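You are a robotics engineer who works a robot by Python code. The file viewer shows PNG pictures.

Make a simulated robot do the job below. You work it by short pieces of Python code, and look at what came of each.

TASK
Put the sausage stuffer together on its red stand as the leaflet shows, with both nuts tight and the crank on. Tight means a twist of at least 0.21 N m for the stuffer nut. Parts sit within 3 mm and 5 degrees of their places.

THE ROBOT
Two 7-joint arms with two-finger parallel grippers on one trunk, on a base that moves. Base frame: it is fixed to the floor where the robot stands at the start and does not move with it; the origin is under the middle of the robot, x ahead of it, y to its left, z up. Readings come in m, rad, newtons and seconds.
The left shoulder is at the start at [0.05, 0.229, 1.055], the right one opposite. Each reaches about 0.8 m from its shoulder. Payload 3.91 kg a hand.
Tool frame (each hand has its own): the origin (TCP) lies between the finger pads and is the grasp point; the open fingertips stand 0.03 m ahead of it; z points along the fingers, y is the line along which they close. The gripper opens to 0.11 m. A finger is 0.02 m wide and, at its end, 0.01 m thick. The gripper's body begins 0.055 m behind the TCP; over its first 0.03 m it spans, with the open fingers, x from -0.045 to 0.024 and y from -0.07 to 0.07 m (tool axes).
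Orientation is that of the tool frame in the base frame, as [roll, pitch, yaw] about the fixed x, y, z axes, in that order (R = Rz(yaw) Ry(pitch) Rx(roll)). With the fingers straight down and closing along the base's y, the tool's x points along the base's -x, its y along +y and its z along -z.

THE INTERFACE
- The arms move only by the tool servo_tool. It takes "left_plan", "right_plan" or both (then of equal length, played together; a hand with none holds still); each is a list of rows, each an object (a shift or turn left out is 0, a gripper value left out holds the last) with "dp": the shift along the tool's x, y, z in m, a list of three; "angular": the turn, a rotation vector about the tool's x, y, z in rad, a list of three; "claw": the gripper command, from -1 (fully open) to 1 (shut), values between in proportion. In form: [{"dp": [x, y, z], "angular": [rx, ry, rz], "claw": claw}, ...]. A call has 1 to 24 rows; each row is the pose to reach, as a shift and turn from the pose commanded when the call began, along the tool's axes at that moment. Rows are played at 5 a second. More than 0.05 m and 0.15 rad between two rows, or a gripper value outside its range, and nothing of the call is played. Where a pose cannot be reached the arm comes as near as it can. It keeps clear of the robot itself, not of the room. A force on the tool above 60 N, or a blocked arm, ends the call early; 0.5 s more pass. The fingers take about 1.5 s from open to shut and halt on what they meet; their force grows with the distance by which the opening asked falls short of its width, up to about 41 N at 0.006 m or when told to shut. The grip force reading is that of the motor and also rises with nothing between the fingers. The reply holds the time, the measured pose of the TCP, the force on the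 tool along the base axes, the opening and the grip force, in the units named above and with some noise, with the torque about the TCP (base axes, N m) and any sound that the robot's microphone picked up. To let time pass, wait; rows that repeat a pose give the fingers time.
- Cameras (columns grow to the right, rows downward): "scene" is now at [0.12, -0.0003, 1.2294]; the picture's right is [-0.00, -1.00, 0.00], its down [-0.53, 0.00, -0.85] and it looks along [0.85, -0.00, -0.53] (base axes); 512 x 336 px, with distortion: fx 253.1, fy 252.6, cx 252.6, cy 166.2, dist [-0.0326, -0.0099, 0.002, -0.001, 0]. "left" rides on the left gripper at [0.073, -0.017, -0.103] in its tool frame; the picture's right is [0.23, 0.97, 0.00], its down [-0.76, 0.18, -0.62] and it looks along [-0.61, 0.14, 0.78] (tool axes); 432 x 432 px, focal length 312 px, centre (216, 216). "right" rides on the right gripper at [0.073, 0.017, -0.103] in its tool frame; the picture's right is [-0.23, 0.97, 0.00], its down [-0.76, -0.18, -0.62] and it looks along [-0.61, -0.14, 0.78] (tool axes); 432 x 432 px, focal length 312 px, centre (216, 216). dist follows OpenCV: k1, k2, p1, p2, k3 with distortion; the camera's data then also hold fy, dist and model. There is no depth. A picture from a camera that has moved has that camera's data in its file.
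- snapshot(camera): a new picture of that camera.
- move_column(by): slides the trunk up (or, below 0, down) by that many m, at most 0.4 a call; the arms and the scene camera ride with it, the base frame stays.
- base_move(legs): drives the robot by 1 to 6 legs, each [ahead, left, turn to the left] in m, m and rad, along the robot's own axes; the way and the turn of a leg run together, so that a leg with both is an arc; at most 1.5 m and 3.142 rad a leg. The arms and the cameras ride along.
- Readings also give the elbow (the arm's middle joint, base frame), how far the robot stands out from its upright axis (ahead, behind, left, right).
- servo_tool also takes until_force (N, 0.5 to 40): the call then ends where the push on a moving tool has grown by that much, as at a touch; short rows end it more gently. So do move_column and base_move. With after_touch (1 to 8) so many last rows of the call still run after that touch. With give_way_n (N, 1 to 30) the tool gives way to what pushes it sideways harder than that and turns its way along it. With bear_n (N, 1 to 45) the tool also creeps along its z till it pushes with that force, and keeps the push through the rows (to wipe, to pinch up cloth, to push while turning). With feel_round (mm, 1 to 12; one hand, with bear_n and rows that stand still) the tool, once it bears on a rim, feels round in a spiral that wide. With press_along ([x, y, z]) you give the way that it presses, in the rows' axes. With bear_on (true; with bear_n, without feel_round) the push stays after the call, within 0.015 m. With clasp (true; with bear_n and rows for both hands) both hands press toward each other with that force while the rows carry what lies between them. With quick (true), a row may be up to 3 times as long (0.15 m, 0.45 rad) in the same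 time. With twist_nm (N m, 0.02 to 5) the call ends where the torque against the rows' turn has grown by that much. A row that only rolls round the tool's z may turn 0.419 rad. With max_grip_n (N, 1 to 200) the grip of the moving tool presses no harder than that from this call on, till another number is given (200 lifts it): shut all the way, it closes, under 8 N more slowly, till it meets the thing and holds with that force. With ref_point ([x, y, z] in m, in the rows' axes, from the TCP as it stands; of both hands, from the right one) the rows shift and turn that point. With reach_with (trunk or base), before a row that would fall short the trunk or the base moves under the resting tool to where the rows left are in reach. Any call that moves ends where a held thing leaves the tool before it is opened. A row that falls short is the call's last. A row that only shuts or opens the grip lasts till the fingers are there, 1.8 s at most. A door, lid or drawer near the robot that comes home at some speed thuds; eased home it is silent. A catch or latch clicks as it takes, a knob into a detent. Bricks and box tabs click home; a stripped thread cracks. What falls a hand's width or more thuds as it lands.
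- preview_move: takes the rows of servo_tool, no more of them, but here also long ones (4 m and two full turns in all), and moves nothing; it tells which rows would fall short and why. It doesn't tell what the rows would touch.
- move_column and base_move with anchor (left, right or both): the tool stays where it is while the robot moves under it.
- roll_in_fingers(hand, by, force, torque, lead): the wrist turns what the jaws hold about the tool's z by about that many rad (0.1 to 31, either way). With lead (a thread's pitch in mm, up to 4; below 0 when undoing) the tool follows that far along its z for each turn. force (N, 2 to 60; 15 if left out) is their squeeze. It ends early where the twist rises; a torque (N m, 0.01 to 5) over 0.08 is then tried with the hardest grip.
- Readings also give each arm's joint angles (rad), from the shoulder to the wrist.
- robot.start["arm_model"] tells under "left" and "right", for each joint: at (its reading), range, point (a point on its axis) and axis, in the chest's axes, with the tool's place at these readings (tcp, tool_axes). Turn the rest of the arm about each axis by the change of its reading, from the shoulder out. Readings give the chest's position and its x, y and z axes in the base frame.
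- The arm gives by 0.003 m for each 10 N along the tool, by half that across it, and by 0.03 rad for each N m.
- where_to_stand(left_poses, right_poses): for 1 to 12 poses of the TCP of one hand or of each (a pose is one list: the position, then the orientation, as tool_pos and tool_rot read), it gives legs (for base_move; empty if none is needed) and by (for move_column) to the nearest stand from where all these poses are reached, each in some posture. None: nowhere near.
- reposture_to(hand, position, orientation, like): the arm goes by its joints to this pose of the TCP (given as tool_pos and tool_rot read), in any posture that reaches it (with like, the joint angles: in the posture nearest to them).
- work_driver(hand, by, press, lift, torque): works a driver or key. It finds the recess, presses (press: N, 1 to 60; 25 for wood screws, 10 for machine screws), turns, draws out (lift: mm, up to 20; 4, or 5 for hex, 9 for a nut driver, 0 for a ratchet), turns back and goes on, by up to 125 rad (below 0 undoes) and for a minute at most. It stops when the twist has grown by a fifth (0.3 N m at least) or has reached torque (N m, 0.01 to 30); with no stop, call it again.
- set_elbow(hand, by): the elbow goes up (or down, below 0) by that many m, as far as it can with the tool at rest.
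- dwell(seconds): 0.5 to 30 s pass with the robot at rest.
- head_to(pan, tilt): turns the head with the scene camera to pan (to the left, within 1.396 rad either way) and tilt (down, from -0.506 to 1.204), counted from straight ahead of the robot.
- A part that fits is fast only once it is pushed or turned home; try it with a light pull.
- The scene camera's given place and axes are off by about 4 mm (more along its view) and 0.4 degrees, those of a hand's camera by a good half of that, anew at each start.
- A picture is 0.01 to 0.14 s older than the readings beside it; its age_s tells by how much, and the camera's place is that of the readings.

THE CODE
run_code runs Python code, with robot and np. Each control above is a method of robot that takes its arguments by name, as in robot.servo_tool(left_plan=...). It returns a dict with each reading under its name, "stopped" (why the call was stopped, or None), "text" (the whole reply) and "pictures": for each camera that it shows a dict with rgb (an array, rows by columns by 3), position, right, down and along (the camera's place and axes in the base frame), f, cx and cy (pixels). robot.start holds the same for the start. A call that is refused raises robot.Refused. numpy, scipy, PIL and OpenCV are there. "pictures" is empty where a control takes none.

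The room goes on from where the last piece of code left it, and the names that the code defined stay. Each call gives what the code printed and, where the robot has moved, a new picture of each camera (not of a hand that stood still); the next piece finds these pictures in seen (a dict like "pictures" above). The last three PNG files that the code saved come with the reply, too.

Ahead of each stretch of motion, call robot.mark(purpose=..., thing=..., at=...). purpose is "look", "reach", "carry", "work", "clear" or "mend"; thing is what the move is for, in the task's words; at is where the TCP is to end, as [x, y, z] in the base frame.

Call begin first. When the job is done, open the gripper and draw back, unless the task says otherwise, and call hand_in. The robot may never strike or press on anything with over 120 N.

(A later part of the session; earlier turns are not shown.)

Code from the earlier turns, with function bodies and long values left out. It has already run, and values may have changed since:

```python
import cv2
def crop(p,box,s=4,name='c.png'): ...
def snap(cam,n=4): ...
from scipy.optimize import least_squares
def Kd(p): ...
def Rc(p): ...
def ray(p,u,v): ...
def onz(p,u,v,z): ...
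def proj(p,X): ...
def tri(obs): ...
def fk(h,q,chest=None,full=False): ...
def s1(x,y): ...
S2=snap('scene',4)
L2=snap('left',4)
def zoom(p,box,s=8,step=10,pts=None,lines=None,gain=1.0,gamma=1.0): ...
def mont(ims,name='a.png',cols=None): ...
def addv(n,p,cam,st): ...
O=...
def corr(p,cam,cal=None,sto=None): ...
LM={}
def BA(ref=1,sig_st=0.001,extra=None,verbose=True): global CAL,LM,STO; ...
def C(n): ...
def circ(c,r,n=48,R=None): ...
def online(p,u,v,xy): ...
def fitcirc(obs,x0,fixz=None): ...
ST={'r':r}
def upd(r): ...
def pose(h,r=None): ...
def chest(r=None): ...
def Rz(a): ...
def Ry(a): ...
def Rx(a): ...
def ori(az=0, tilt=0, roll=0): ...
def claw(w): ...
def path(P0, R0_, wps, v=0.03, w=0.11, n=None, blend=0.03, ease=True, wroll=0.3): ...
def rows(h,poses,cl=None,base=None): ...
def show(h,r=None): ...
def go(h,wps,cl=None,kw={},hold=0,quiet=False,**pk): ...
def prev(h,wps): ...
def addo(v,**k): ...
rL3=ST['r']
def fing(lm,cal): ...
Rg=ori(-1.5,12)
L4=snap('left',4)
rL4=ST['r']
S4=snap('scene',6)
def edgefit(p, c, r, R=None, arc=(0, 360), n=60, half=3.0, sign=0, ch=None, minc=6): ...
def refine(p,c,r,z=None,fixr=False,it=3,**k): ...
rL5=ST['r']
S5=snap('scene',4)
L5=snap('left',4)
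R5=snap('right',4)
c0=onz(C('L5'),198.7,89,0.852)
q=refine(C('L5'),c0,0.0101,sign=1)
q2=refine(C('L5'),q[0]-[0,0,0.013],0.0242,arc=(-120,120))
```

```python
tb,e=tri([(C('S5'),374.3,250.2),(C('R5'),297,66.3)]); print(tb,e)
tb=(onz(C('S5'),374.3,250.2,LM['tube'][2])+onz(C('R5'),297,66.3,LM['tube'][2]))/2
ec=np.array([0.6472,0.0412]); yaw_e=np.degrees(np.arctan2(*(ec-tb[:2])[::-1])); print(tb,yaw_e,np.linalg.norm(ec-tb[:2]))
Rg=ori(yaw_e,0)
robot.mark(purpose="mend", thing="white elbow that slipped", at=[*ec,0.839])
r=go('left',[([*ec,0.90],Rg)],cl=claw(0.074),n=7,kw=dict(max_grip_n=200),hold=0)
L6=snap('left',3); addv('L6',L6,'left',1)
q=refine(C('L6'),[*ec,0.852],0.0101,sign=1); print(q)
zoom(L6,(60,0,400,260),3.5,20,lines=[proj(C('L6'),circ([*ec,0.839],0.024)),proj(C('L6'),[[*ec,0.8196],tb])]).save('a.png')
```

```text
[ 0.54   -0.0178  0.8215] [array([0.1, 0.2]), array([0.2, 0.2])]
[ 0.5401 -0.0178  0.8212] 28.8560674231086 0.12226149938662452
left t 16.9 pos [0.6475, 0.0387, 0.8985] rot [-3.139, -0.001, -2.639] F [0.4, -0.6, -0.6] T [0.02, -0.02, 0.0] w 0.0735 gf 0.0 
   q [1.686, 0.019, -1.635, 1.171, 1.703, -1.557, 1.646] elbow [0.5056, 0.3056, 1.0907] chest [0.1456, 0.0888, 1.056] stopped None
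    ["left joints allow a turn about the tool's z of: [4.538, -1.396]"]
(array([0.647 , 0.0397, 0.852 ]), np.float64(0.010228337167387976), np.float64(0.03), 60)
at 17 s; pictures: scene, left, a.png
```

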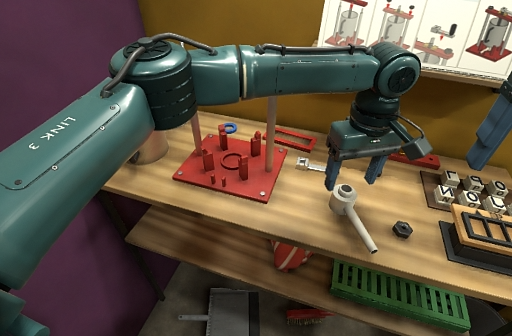

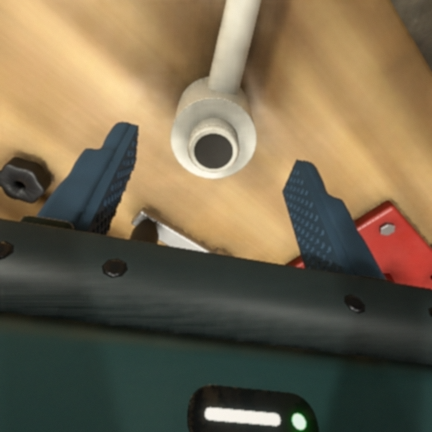

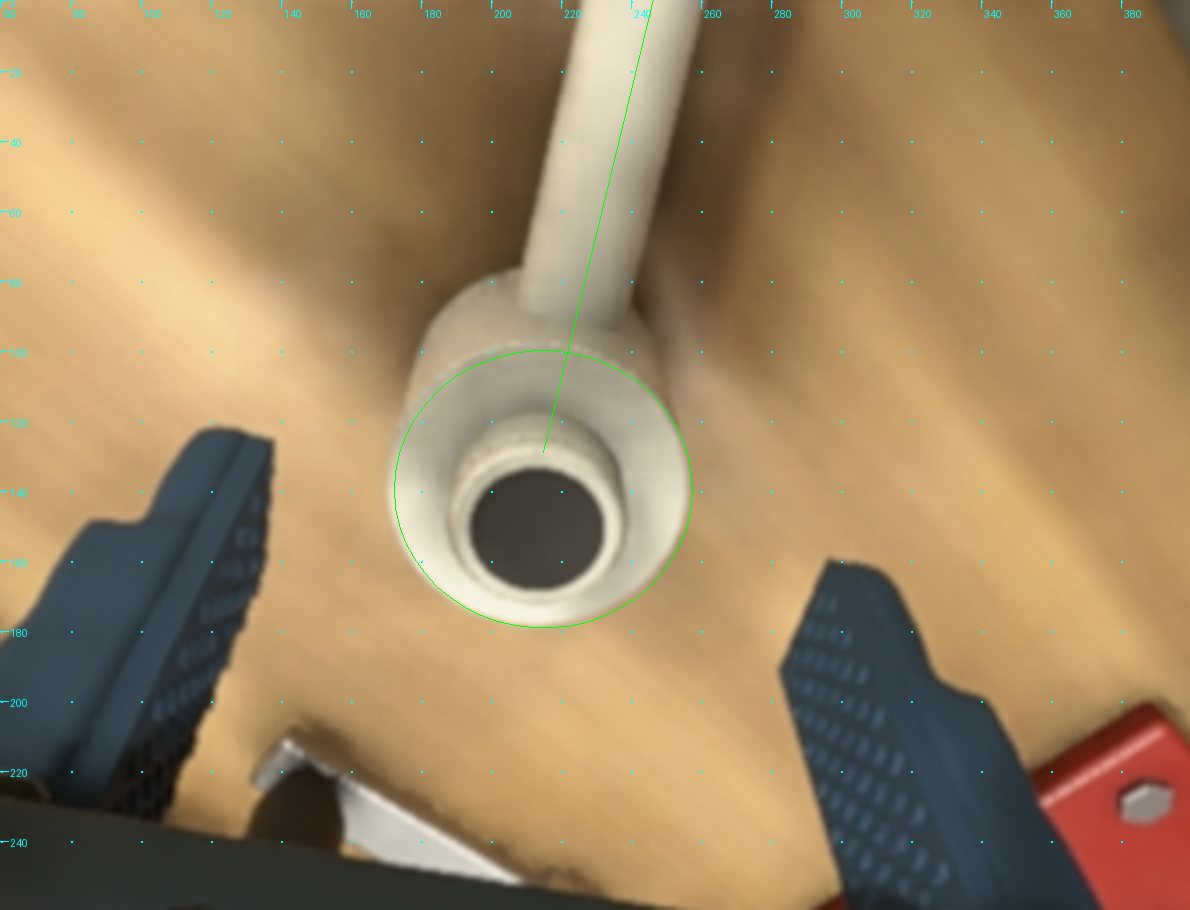

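```python
addo('L6',spig2=tuple(proj(C('L6'),q[0])[0]),sBR=(387,229))
q5=refine(C('L5'),[*ec,0.852],0.0101,sign=1)
addo('L5',spig2=tuple(proj(C('L5'),q5[0])[0]),sBR=(338.2,226.7),nut2=(98.7,182),crank=(292.8,197.4))
addo('S5',spig2=(346.3,187.2),nut2=(375.8,168.4),nut1=(403.3,226.7),sBR=(280.5,149.1),sFR=(262.2,192.5))
BA()
ec=LM['spig2'][:2]
ps=path(*pose('left'),[([*ec,0.839],Rg)],v=0.018); ps+=ps[-1:]*2
r=upd(robot.servo_tool(left_plan=rows('left',ps,[claw(0.074)]*(len(ps)-1)+[1.0]))); show('left')
L7=snap('left',3); addv('L7',L7,'left',1); rL7=ST['r']
r=go('left',[(pose('left')[0]+[0,0,0.03],pose('left')[1])],v=0.008,hold=3,cl=1)
L8=snap('left',3); addv('L8',L8,'left',1); rL8=ST['r']
mont([zoom(L7,(120,0,320,260),3.5,20),zoom(L8,(120,0,320,260),3.5,20)],'a.png')
```

```text
cost 1334.9691121795352 173 72
{'scene': array([0.0037, 0.0017, 0.0084, 0.0012, 0.002 , 0.0023]), 'left': array([-0.0002, -0.0015, -0.0031, -0.0016,  0.0056,  0.0009]), 'right': array([ 0.0004, -0.0024, -0.0031,  0.0022,  0.002 , -0.0027])} {0: array([-0.0001, -0.0009, -0.0006])}
{'L0': {'sFR': (-0.5, -0.7), 'tube': (-0.7, -0.4)}, 'L2': {'sFR': (0.7, -0.0), 'tube': (0.8, 0.1)}, 'L3': {'crank': (0.9, 0.3)}, 'L4': {'crank': (-0.1, -1.2)}, 'S5': {'spig2': (-0.7, 0.4)}, 'L6': {'sBR': (-142.9, 84.0)}}
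sFR [0.6173 0.201  0.8147] [1.6375 0.9807 1.8853]
sFL [0.6238 0.4015 0.8133] [4.2012 3.342  3.7809]
sBL [0.7782 0.3942 0.8166] [6.9396 4.0808 4.6128]
pegR [0.6157 0.287  0.8371] [1.6826 1.1824 1.8423]
pegL [0.6152 0.3116 0.8379] [1.7475 1.2954 1.9151]
tube [0.5882 0.0015 0.8201] [1.3467 0.8359 1.7165]
spig [ 0.7093 -0.0017  0.8519] [1.3754 0.7634 1.7638]
nut1 [ 0.6128 -0.0768  0.8128] [1.4056 0.8936 1.8497]
nut2 [ 0.7726 -0.034   0.8136] [1.6062 0.7856 1.8147]
crank [0.7453 0.1361 0.8179] [1.183 0.87  1.505]
knob [0.7502 0.0588 0.8482] [4.3936 0.9502 3.0131]
barL [0.8672 0.0076 0.8138] [3.2599 0.8617 2.5472]
barR [ 0.8586 -0.1731  0.8121] [2.9827 1.6967 2.5654]
barC [ 0.8634 -0.0821  0.8139] [5.4147 1.4884 3.4109]
seal [0.8551 0.3706 0.8025] [8.2934 4.0476 5.0518]
sBR [0.7774 0.1976 0.8133] [1.5085 1.0402 1.69  ]
spig2 [0.6486 0.0395 0.8476] [0.5755 0.7208 1.9251]
left t 19.4 pos [0.6474, 0.0424, 0.8401] rot [3.137, 0.001, -2.641] F [-0.2, 1.0, -1.2] T [-0.01, -0.01, 0.0] w 0.047 gf 40.7 
   q [1.606, 0.014, -1.712, 1.168, 1.66, -1.461, 1.642] elbow [0.5052, 0.3024, 1.0647] chest [0.1472, 0.0889, 1.0543] stopped None
    ["left joints allow a turn about the tool's z of: [4.538, -1.396]"]
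left t 21.3 pos [0.6468, 0.0406, 0.8695] rot [3.137, 0.001, -2.641] F [-0.2, -0.3, -2.1] T [0.0, 0.01, -0.01] w 0.047 gf 40.8 
   q [1.649, 0.016, -1.676, 1.169, 1.682, -1.513, 1.642] elbow [0.5074, 0.3031, 1.0777] chest [0.1473, 0.0889, 1.0543] stopped None
    ["left joints allow a turn about the tool's z of: [4.538, -1.396]"]
at 21 s; pictures: scene, left, a.png
```

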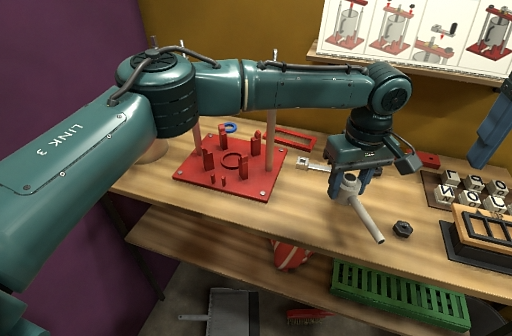

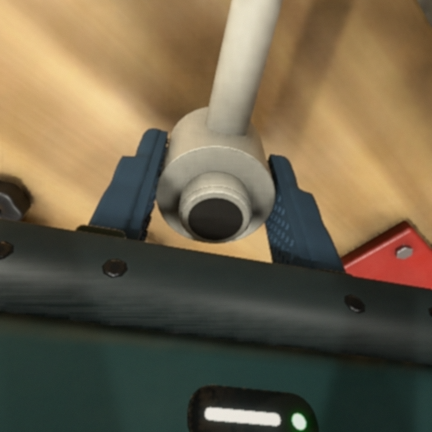

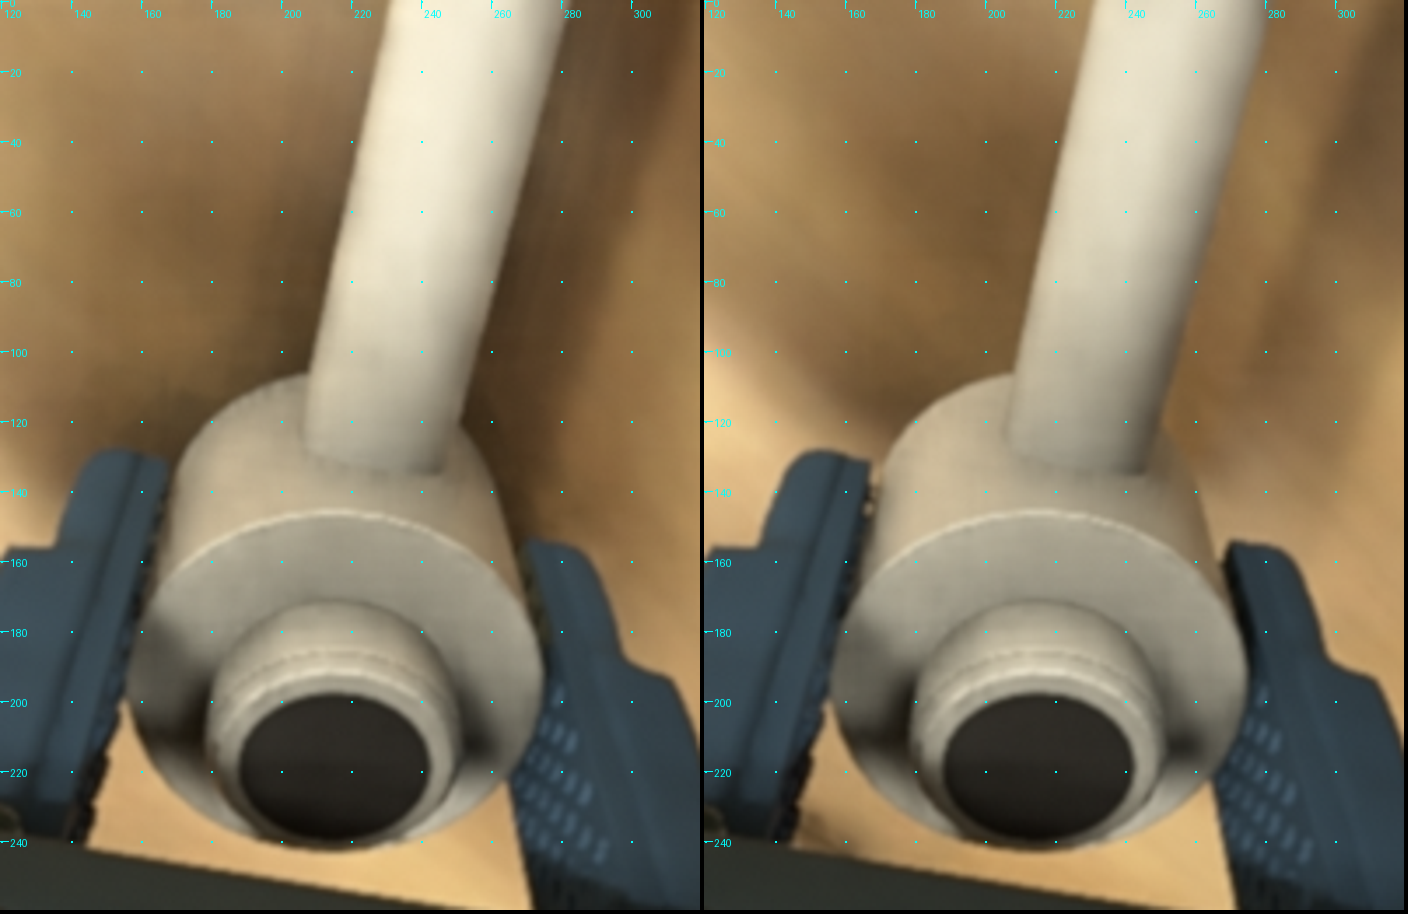

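```python
O['sFR']['L6']=O['sBR'].pop('L6'); BA(verbose=False)
Rs=ori(-1.6,0)
robot.mark(purpose="carry", thing="white elbow to the ring of the red stand", at=[0.70,0.2985,0.851])
r=go('left',[([0.625,0.075,0.93],ori(18,0)),([0.605,0.17,0.935],ori(6,0)),([0.605,0.29,0.935],Rs),([0.699,0.2985,0.925],Rs)],v=0.024,blend=0.035,cl=1)
L9=snap('left',4); rL9=ST['r']; addv('L9',L9,'left',1); S9=snap('scene',4); addv('S9',S9,'scene',1)
zoom(L9,(0,0,432,280),3,20,lines=[proj(C('L9'),circ([0.699,0.2985,0.816],0.026))]).save('a.png')
zoom(S9,(130,20,330,220),5).save('b.png')
```

```text
left t 25.7 pos [0.6983, 0.2999, 0.9265] rot [-3.14, 0.001, 3.118] F [1.2, 0.3, -0.8] T [-0.01, 0.04, 0.03] w 0.047 gf 40.7 
   q [1.703, 0.609, -1.597, 1.321, 1.663, -1.644, 0.686] elbow [0.4558, 0.478, 1.0949] chest [0.147, 0.0881, 1.0561] stopped None
    ["left joints allow a turn about the tool's z of: [3.665, -2.269]"]
at 26 s; pictures: scene, left, a.png, b.png
```

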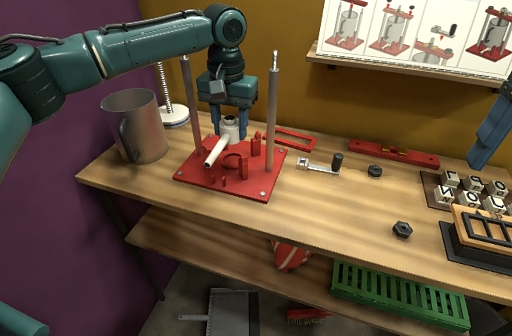

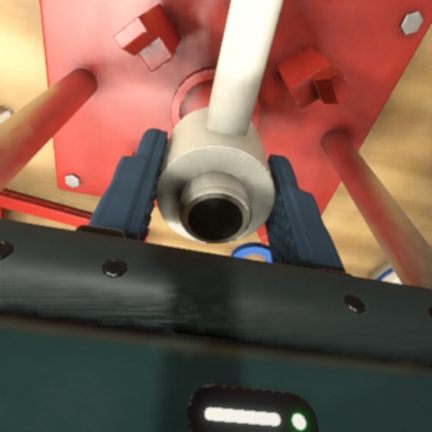

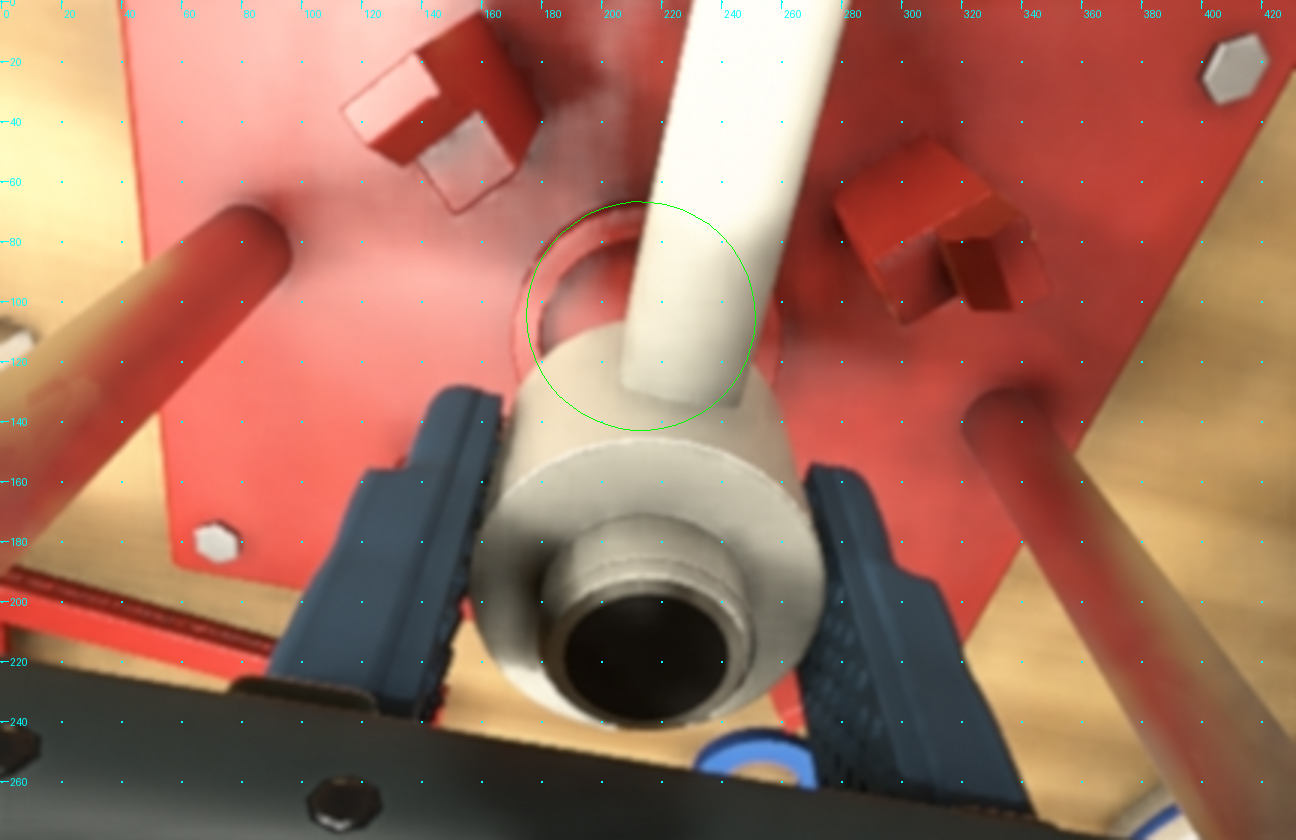

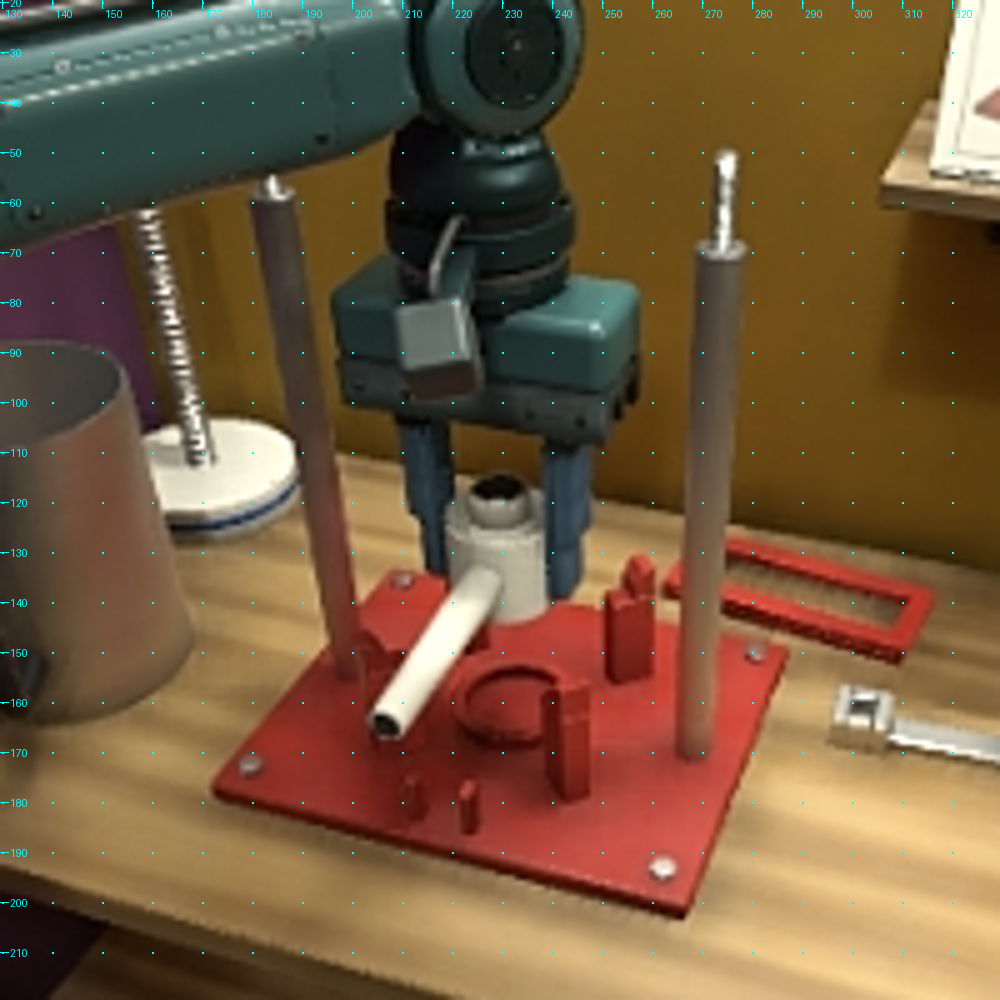

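```python
mont([zoom(L9,(390,0,432,45),10),zoom(L9,(55,160,95,200),10),zoom(L9,(160,55,270,135),7),zoom(L9,(220,230,285,270),10)],'a.png',cols=2)
addo('L9',sFL=(411,22.4),sBR=(71.8,180.2))
def stand(lm,cal):
    a,b,c,d=[lm[k] for k in('sFR','sFL','sBL','sBR')]
    out=list((a+c-b-d)/2e-4)+[(a[2]-b[2])/2e-4,(a[2]-d[2])/2e-4,((b-a)@(d-a))/0.2/2e-4,(lm['pegR'][2]-lm['pegL'][2])/2e-4,(lm['nut1'][2]-lm['nut2'][2])/3e-4,(lm['spig'][2]-lm['spig2'][2])/3e-4,(lm['barL'][2]-lm['barR'][2])/3e-4]
    out+=list((lm['barL']+lm['barR']-2*lm['barC'])/5e-4)
    return out
BA(extra=stand)
def standframe():
    a,b,c,d=[LM[k] for k in('sFR','sFL','sBL','sBR')]; cen=(a+b+c+d)/4; ex=(d-a+c-b); ey=(b-a+c-d)
    return cen,(np.arctan2(ex[1],ex[0])+np.arctan2(-ey[0],ey[1]))/2
SC,SY=standframe(); print(SC,np.degrees(SY),(LM['pegR']+LM['pegL'])/2)
```

```text
cost 43.89329263494296 190 72
{'scene': array([0.0044, 0.0001, 0.0097, 0.0006, 0.0009, 0.002 ]), 'left': array([-0.0005, -0.0007, -0.0002, -0.0033,  0.0062,  0.001 ]), 'right': array([ 0.0009, -0.0012, -0.0013,  0.0012,  0.0024, -0.0021])} {0: array([-0.0003, -0.0008, -0.0006])}
{'L0': {'sFR': (-0.4, -0.7), 'tube': (-1.0, -0.3)}, 'L2': {'sFR': (1.1, 0.3)}, 'L3': {'crank': (0.9, 0.3)}, 'L4': {'crank': (-0.1, -1.3)}}
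sFR [0.621  0.2024 0.8126] [0.6425 0.6649 1.1149]
sFL [0.6262 0.4028 0.8126] [0.6941 0.6662 1.1194]
sBL [0.7863 0.3986 0.8126] [0.7865 0.6465 1.1364]
pegR [0.6177 0.2875 0.8369] [1.2139 0.8983 1.4718]
pegL [0.6179 0.3125 0.8369] [1.2239 0.9522 1.4725]
tube [0.5912 0.0019 0.8186] [0.8946 0.6831 1.413 ]
spig [ 0.7128 -0.0013  0.8503] [0.5881 0.5805 1.3577]
nut1 [ 0.6153 -0.0766  0.8122] [0.9464 0.7321 1.4577]
nut2 [ 0.7761 -0.0337  0.8122] [1.0456 0.601  1.456 ]
crank [0.7485 0.1368 0.8168] [0.7164 0.6722 1.2076]
knob [0.754  0.0593 0.8468] [4.2154 0.7923 2.8973]
barL [0.8721 0.0082 0.8119] [2.0819 0.6463 1.8888]
barR [ 0.8609 -0.1721  0.8118] [2.0162 1.2326 1.8884]
barC [ 0.8666 -0.082   0.812 ] [2.0169 0.8177 1.8903]
seal [0.859  0.3724 0.801 ] [8.153  3.9757 4.9581]
sBR [0.7811 0.1982 0.8126] [0.6754 0.584  1.1205]
spig2 [0.6493 0.0398 0.8503] [0.4668 0.5469 1.3528]
[0.7037 0.3005 0.8126] -1.4933805771546882 [0.6178 0.3    0.8369]
at 26 s; pictures: a.png
```

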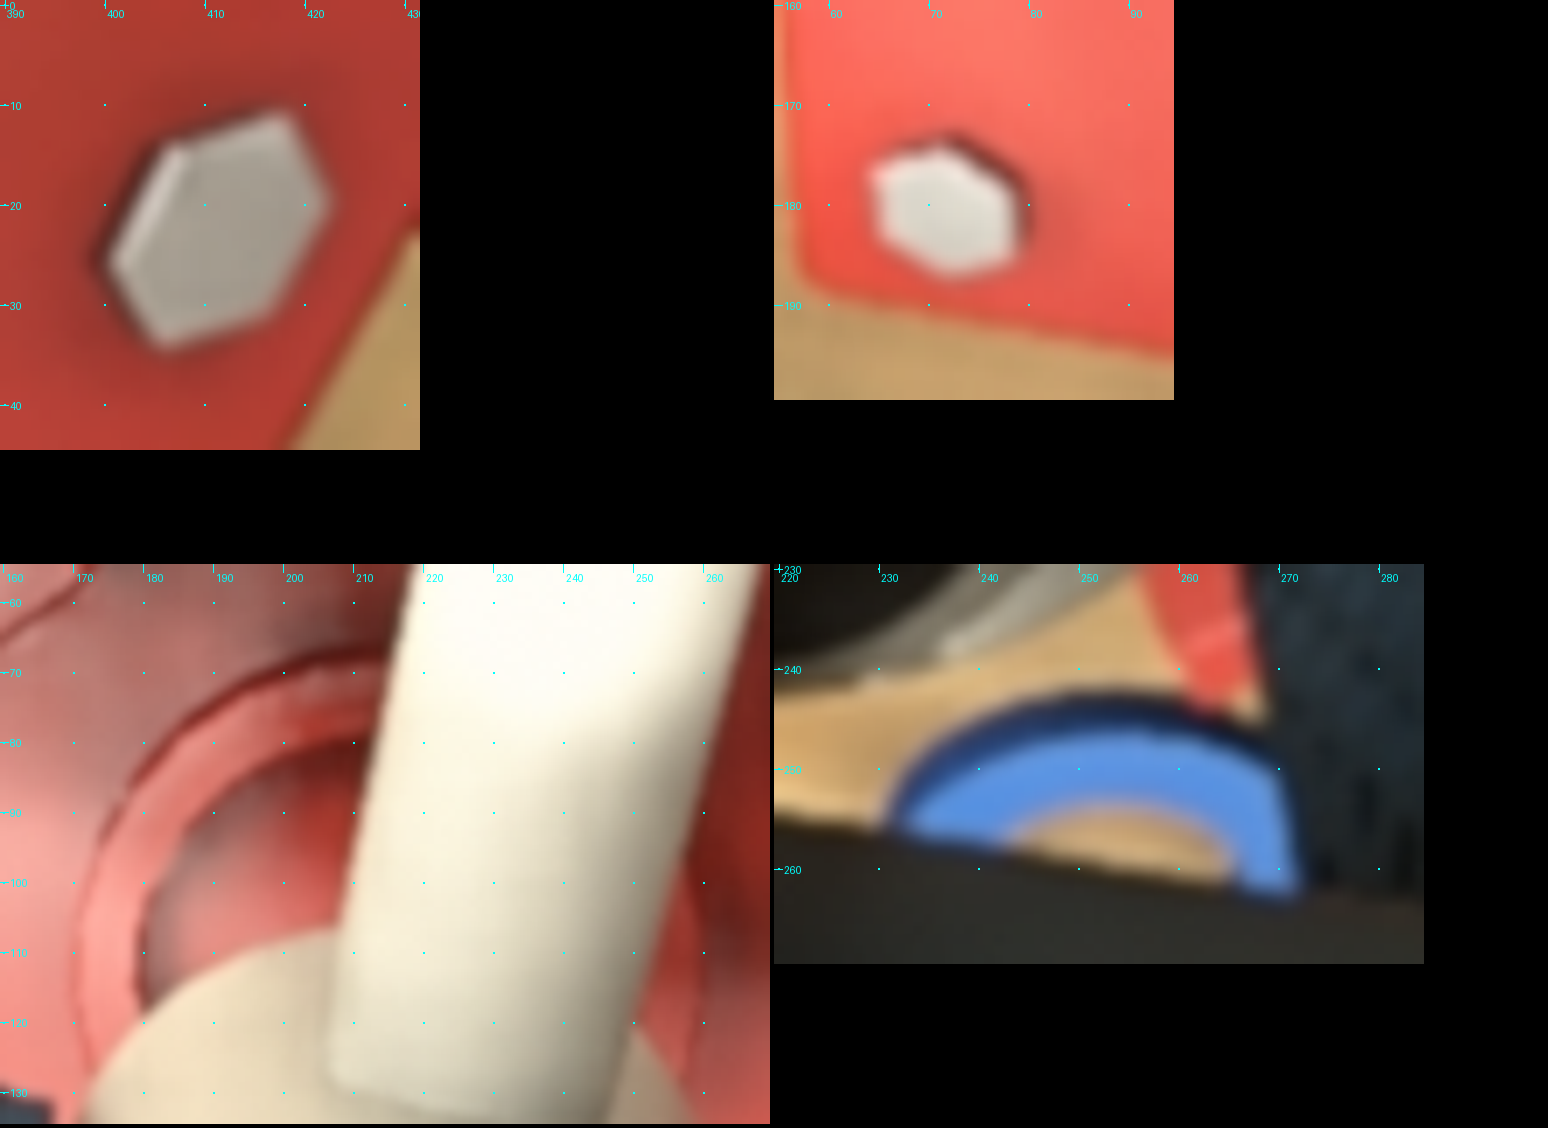

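```python
for z in (0.815,0.817):
    print(z,fitcirc([(C('L9'),[(170.6,113),(172.3,98),(178.5,85.5),(190,74.5),(205,69),(259.5,112),(258,98),(257,125),(172,124)])],[.7,.3,.03],z), fitcirc([(C('L9'),[(178.8,110),(180.3,100),(185,90.7),(192,84.5),(200,81),(210,79)])],[.7,.3,.025],z)[0])
def SP(x,y,z): return np.array([*(SC[:2]+Rz(SY)[:2,:2]@[x,y]),z])
print('cols',onz(C('L9'),96.3,85,0.81),onz(C('L9'),80,67.5,0.81),onz(C('L9'),320.5,141,0.81),onz(C('L9'),337,129,0.81))
# elbow in hand
P9,R9=pose('left',rL9)
for zt in (0.9265,0.928):
    q=refine(C('L9'),[P9[0],P9[1],zt],0.024,half=4,arc=(60,300)); print(q, R9.T@(q[0]-P9))
    q=refine(C('L9'),[P9[0],P9[1],zt+0.013],0.0101,half=4,sign=1); print(q, R9.T@(q[0]-P9))
zt=0.9265+0.8205-0.8401
a=(onz(C('L9'),230,2,zt)+onz(C('L9'),280.5,2,zt))/2; b=(onz(C('L9'),208,115,zt)+onz(C('L9'),249.5,122,zt))/2
print(a,b,np.degrees(np.arctan2(b[1]-a[1],b[0]-a[0])),onz(C('S9'),206.5,164.5,zt), np.linalg.norm(onz(C('L9'),230,2,zt)-onz(C('L9'),280,10,zt)))
pe=[SP(-0.086,s*0.0125,z) for s in(-1,1) for z in (0.81,0.837)]
mont([zoom(L2,(210,160,280,245),8,pts=proj(C('L2'),pe),lines=[proj(C('L2'),circ(SP(0,0,0.816),0.025))]),zoom(S2,(200,145,255,195),12,pts=proj(C('S2'),pe),lines=[proj(C('S2'),circ(SP(0,0,0.816),0.025))])],'a.png')
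```

```text
0.815 (array([0.7041, 0.3004, 0.0309]), array([-0.2,  0. ,  0.1,  0.1, -0.4, -0. ,  0.3, -0.2,  0.1])) [0.7025 0.2964 0.0213]
0.817 (array([0.7033, 0.3002, 0.0306]), array([-0.2,  0. ,  0.1,  0.1, -0.4, -0. ,  0.3, -0.2,  0.1])) [0.7017 0.2962 0.0211]
cols [0.7021 0.2188 0.81  ] [0.6931 0.2088 0.81  ] [0.709  0.3826 0.81  ] [0.6976 0.3906 0.81  ]
(array([0.6963, 0.2986, 0.9265]), np.float64(0.023714393853169088), np.float64(0.15), 59) [ 0.0019 -0.0013  0.    ]
(array([0.6969, 0.2981, 0.9395]), np.float64(0.010795915799894851), np.float64(0.28), 57) [ 0.0013 -0.0018 -0.013 ]
(array([0.6953, 0.2984, 0.928 ]), np.float64(0.023391266824141183), np.float64(0.14), 60) [ 0.003  -0.0016 -0.0015]
(array([0.6957, 0.298 , 0.941 ]), np.float64(0.010581275447352234), np.float64(0.3), 58) [ 0.0025 -0.002  -0.0145]
[0.6309 0.2981 0.9069] [0.67   0.2987 0.9069] 0.947871896749226 [0.574  0.2972 0.9069] 0.01649335907749126
at 26 s; pictures: a.png
```

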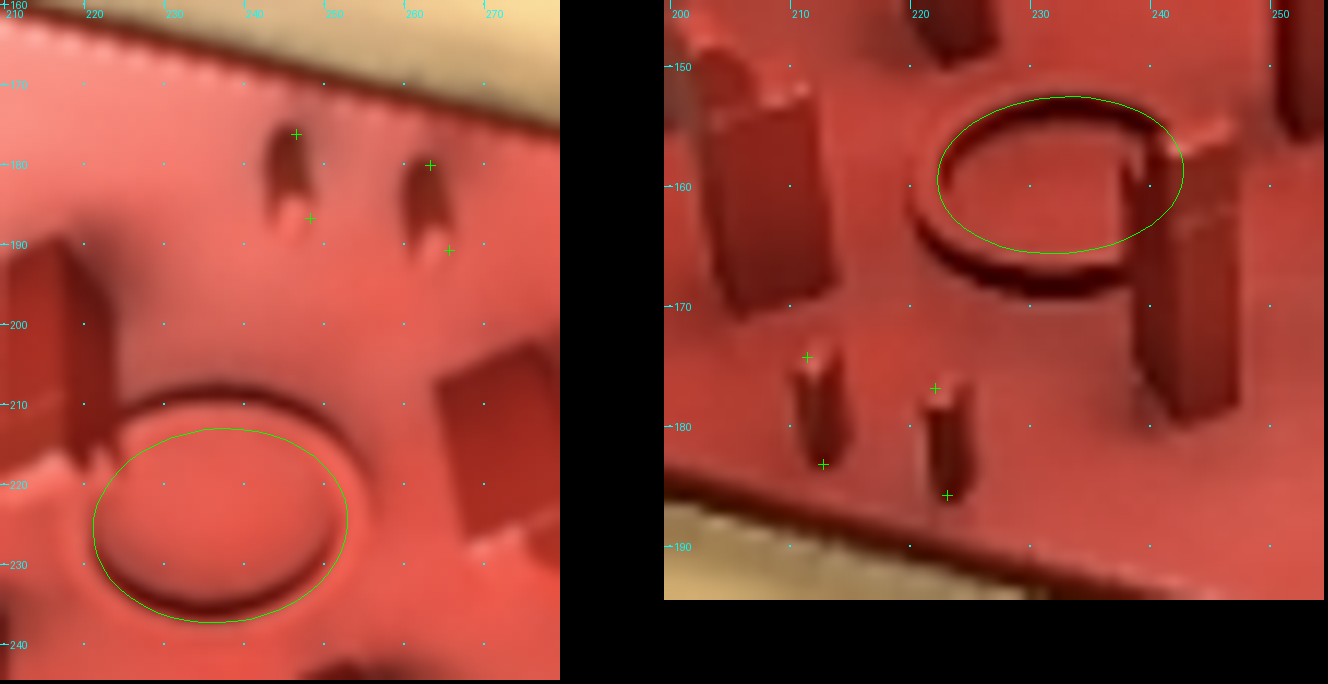

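```python
Re=Rz(np.radians(-2.3))@R9
tgt=P9+[0.0072,0.0017,0]
robot.mark(purpose="carry", thing="white elbow into the ring of the red stand", at=[tgt[0],tgt[1],0.852])
r=go('left',[([tgt[0],tgt[1],0.90],Re),([tgt[0],tgt[1],0.869],Re)],v=0.014,blend=0.01,hold=1,cl=1)
L10=snap('left',4); rL10=ST['r']; addv('L10',L10,'left',1); S10=snap('scene',4); addv('S10',S10,'scene',1)
P,R=pose('left')
q=refine(C('L10'),P,0.024,half=4,arc=(60,300)); print(q,R.T@(q[0]-P))
zoom(L10,(0,0,432,280),3,20,pts=proj(C('L10'),[LM[k] for k in('sFR','sFL','sBL','sBR')]),lines=[proj(C('L10'),circ(SP(0,0,0.816),0.0307)),proj(C('L10'),circ(SP(0,0,0.816),0.025))]).save('a.png')
zt=P[2]-0.0196
zoom(S10,(190,115,275,200),12,pts=proj(C('S10'),[SP(-0.1223,0,zt)]+pe)).save('b.png')
```

```text
left t 27.2 pos [0.7066, 0.3008, 0.8677] rot [3.141, 0.003, 3.08] F [-0.4, 0.6, -0.5] T [-0.02, -0.01, 0.02] w 0.047 gf 40.6 
   q [1.63, 0.595, -1.656, 1.293, 1.632, -1.532, 0.63] elbow [0.4611, 0.4754, 1.0658] chest [0.1456, 0.0871, 1.0539] stopped None
    ["left joints allow a turn about the tool's z of: [3.491, -2.269]"]
(array([0.7046, 0.2993, 0.8677]), np.float64(0.024128854586292898), np.float64(0.12), 59) [ 0.0019 -0.0016 -0.    ]
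at 27 s; pictures: scene, left, a.png, b.png
```

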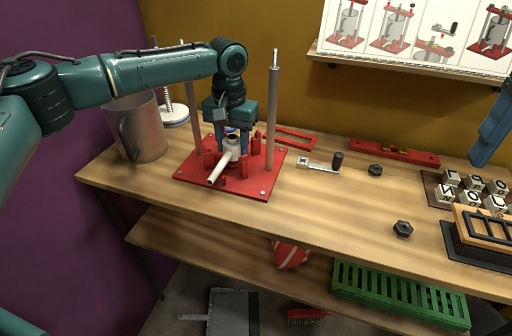

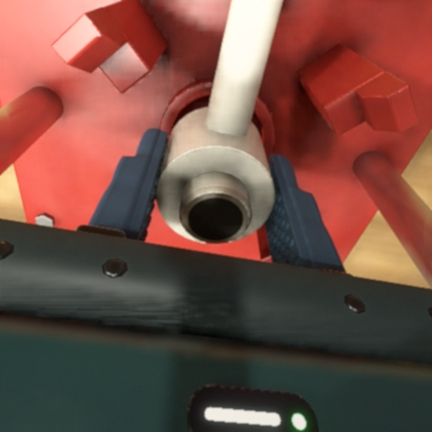

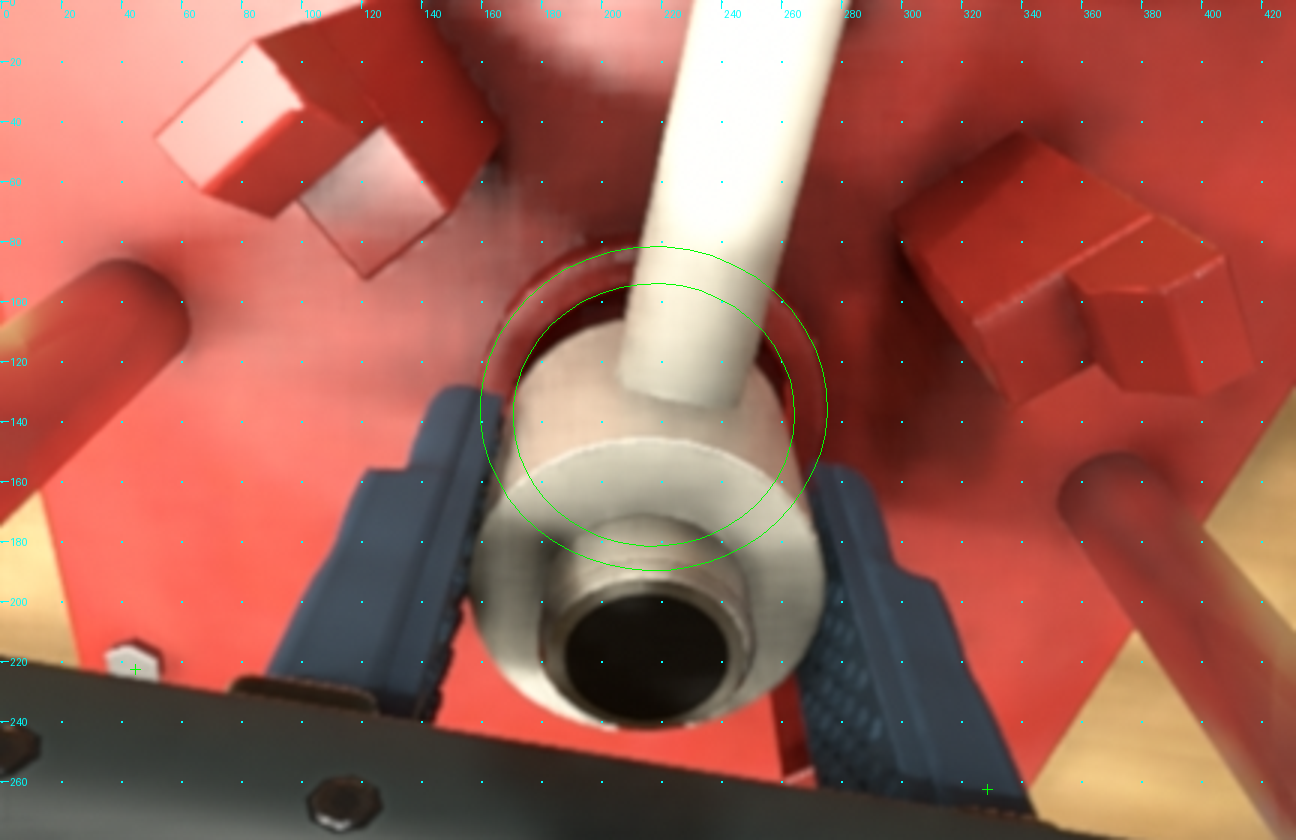

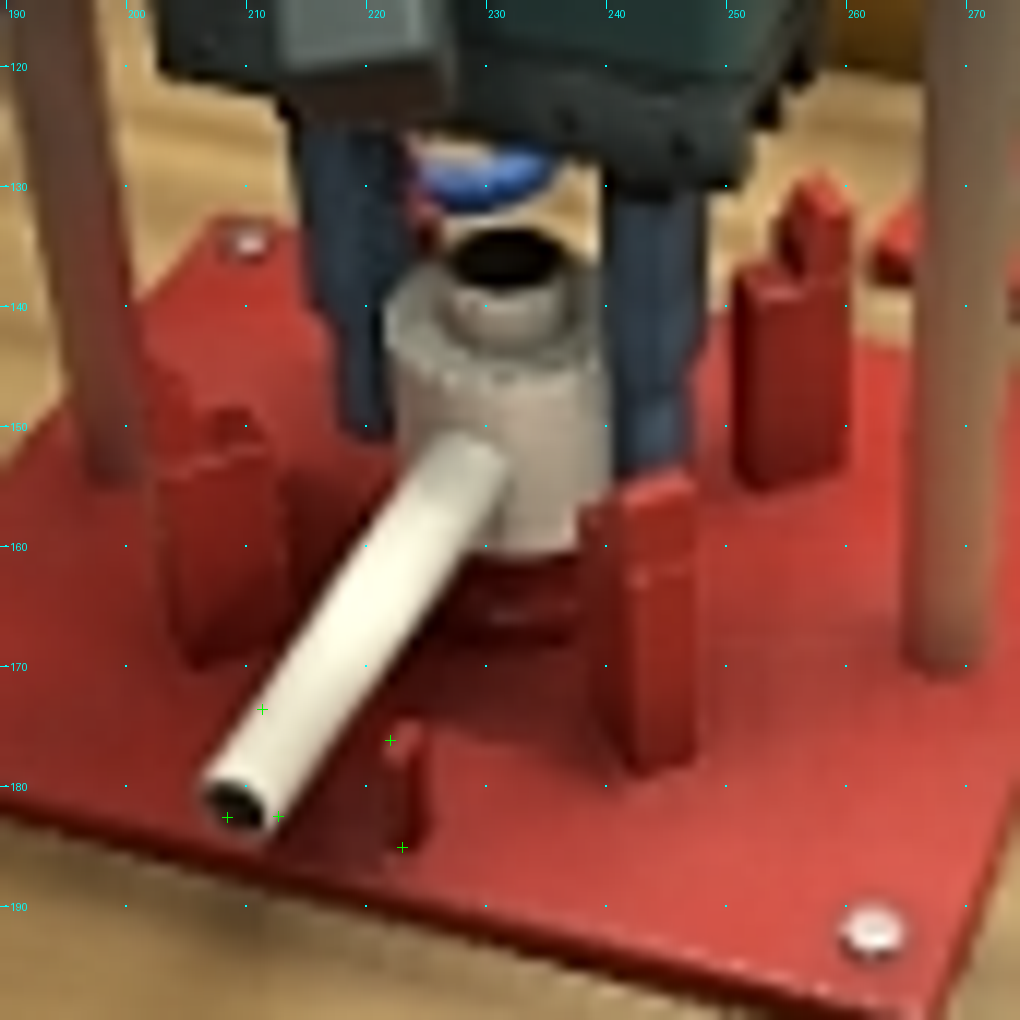

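```python
P,R=pose('left'); t=P+[-0.0009,0.0009,0]
ps=[(np.array([t[0],t[1],z]),R) for z in np.arange(0.8655,0.846,-0.0025)]
r=upd(robot.servo_tool(left_plan=rows('left',ps,1),until_force=5)); show('left')
L11=snap('left',3); rL11=ST['r']; addv('L11',L11,'left',1); S11=snap('scene',4); addv('S11',S11,'scene',1)
mont([zoom(L11,(120,40,320,260),4,20),zoom(S11,(195,125,265,200),11)],'a.png')
```

```text
left t 29.6 pos [0.7049, 0.3008, 0.8523] rot [3.141, 0.003, 3.08] F [-0.4, -0.9, 0.3] T [0.03, 0.03, 0.0] w 0.047 gf 41.2 
   q [1.6, 0.602, -1.658, 1.302, 1.613, -1.508, 0.632] elbow [0.4638, 0.4787, 1.0588] chest [0.1455, 0.0871, 1.0538] stopped stopped in row 8 (left hand): the force on the tool changed by as much as was asked; the commanded pose now lies on the row's line, as far along as the tool got
    ["left joints allow a turn about the tool's z of: [3.491, -2.269]", "stopped in row 8 (left hand): the force on the tool changed by as much as was asked; the commanded pose now lies on the row's line, as far along as the tool got"]
at 30 s; pictures: scene, left, a.png
```

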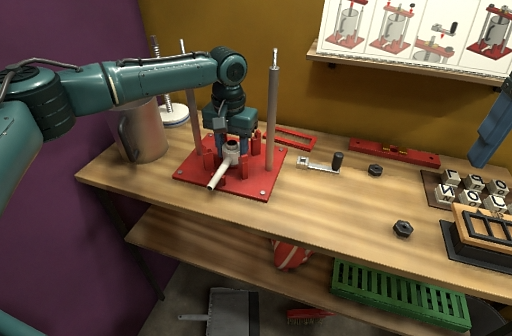

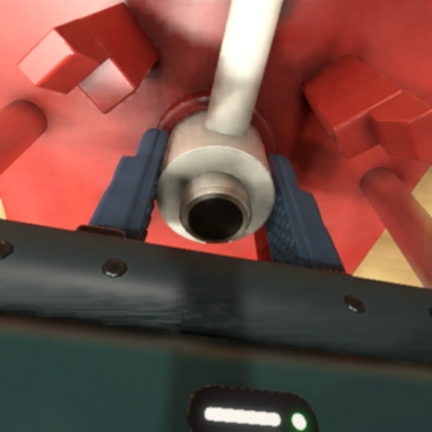

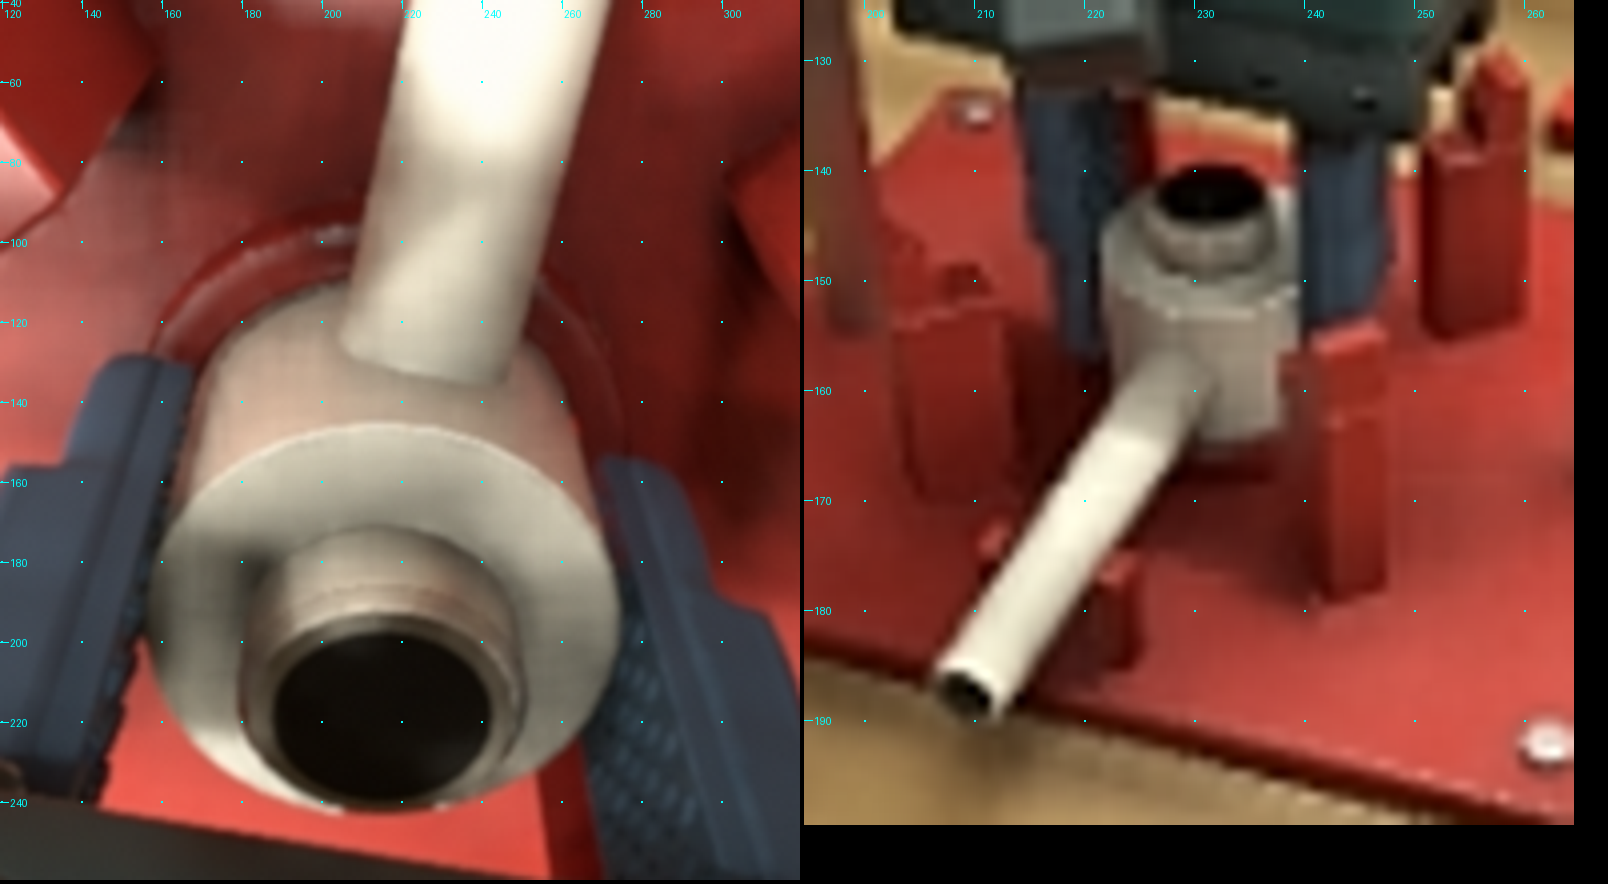

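```python
for x in (rL3,rL4,rL5,rL7,rL9): print(x['stands out'],x['left_elbow'])
ZT=0.7975
print('seal bottom',fitcirc([(C('L9'),[(231,253),(237,246),(245,243),(254,241.8),(260,242.5)]),(C('S2'),[(226,132.7),(230,132.8),(234,131),(236.3,128)])],[.86,.37,.022],ZT))
top=[(C('L9'),[(232,255),(238,250),(245,247.3),(255,246),(262,247),(269,250)]),(C('S2'),[(224,122.8),(229,122),(233,122.7),(236,125.5)]),(C('S0'),[(132,157.5),(136,155.4),(140,154.8),(144,155.8),(145.6,158)])]
print('seal top',fitcirc(top,[.86,.37,.022,.804]))
for z in (0.803,0.805): print(fitcirc(top,[.86,.37,.022],z)[0], fitcirc([(C('L9'),[(242,257),(247,254.3),(255,253.3),(262,255),(265.5,259.5)])],[.86,.37,.014],z)[0])
print('post corners',tri([(C('L9'),113,36),(C('L10'),51,45)]),tri([(C('L9'),137.5,17),(C('L10'),84.5,13)]),tri([(C('L9'),151.5,71),(C('L10'),121.5,92.5)]),tri([(C('L9'),159,37),(C('L10'),127,41.5)]),tri([(C('L9'),123,48),(C('L10'),66.5,62.5)]),tri([(C('L9'),133.5,55),(C('L10'),90.5,72)]))
print('wall',[onz(C('S2'),u,v,ZT) for u,v in ((200,110),(240,117),(300,128.5),(440,155))])
def swivel(h,r):
    P,Rt,pts=fk(h,r[h+'_joint angles'],chest(r),True); return pts[1],pts[3],pts[5],P
for x in (rL4,rL9,rL11): print(swivel('left',x),x['left_elbow'],x['left_tool_pos'])
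```

```text
[0.58, 0.295, 0.295, 0.509] [0.4967, 0.2523, 1.1037]
[0.593, 0.295, 0.295, 0.509] [0.4987, 0.249, 1.0595]
[0.542, 0.295, 0.303, 0.508] [0.5027, 0.3323, 1.1109]
[0.549, 0.295, 0.295, 0.508] [0.5052, 0.3024, 1.0647]
[0.601, 0.295, 0.453, 0.509] [0.4558, 0.478, 1.0949]
seal bottom (array([0.8539, 0.3719, 0.0234]), array([ 0.2,  0.7,  0. ,  0.1,  0. , -0.4,  0.5, -1.3,  0.2]))
seal top (array([0.849 , 0.3693, 0.0237, 0.8092]), array([-0.3, -0.2, -0.3,  0. ,  0.1,  0.3, -0.3, -0.7, -0.9, -1.2, -0.9,  1.5,  1.4, -0.5,  1.9]))
[0.8567 0.3738 0.0258] [0.8552 0.3725 0.0142]
[0.8542 0.3723 0.0251] [0.8532 0.3717 0.0141]
post corners (array([0.6564, 0.2453, 0.874 ]), [array([-0.3, -1.6]), array([0.7, 2.5])]) (array([0.6467, 0.2558, 0.8768]), [array([ 0. , -1.7]), array([0.3, 2.8])]) (array([0.6725, 0.26  , 0.8556]), [array([-0.5, -1. ]), array([0.9, 1.4])]) (array([0.6549, 0.2631, 0.8611]), [array([-0.2, -2. ]), array([0.5, 2.9])]) (array([0.6594, 0.2502, 0.8771]), [array([-0.4, -1.8]), array([1. , 2.7])]) (array([0.6646, 0.2523, 0.8643]), [array([-0.4, -1.2]), array([0.7, 1.7])])
wall [array([0.9315, 0.5035, 0.7975]), array([0.9274, 0.3612, 0.7975]), array([0.9175, 0.1683, 0.7975]), array([ 0.9053, -0.2105,  0.7975])]
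(array([0.1969, 0.3169, 1.0552]), array([0.4998, 0.2481, 1.0604]), array([0.6691, 0.0017, 1.0286]), array([0.7095, 0.0009, 0.8429])) [0.4987, 0.249, 1.0595] [0.7081, 0.0011, 0.8428]
(array([0.1961, 0.3173, 1.0561]), array([0.4589, 0.4793, 1.0906]), array([0.6986, 0.2995, 1.1147]), array([0.6989, 0.2993, 0.9247])) [0.4558, 0.478, 1.0949] [0.6983, 0.2999, 0.9265]
(array([0.1946, 0.3163, 1.0538]), array([0.4607, 0.4765, 1.0599]), array([0.7037, 0.3005, 1.0422]), array([0.7038, 0.3002, 0.8522])) [0.4638, 0.4787, 1.0588] [0.7049, 0.3008, 0.8523]
at 30 s; pictures: none, as the robot has not moved
```

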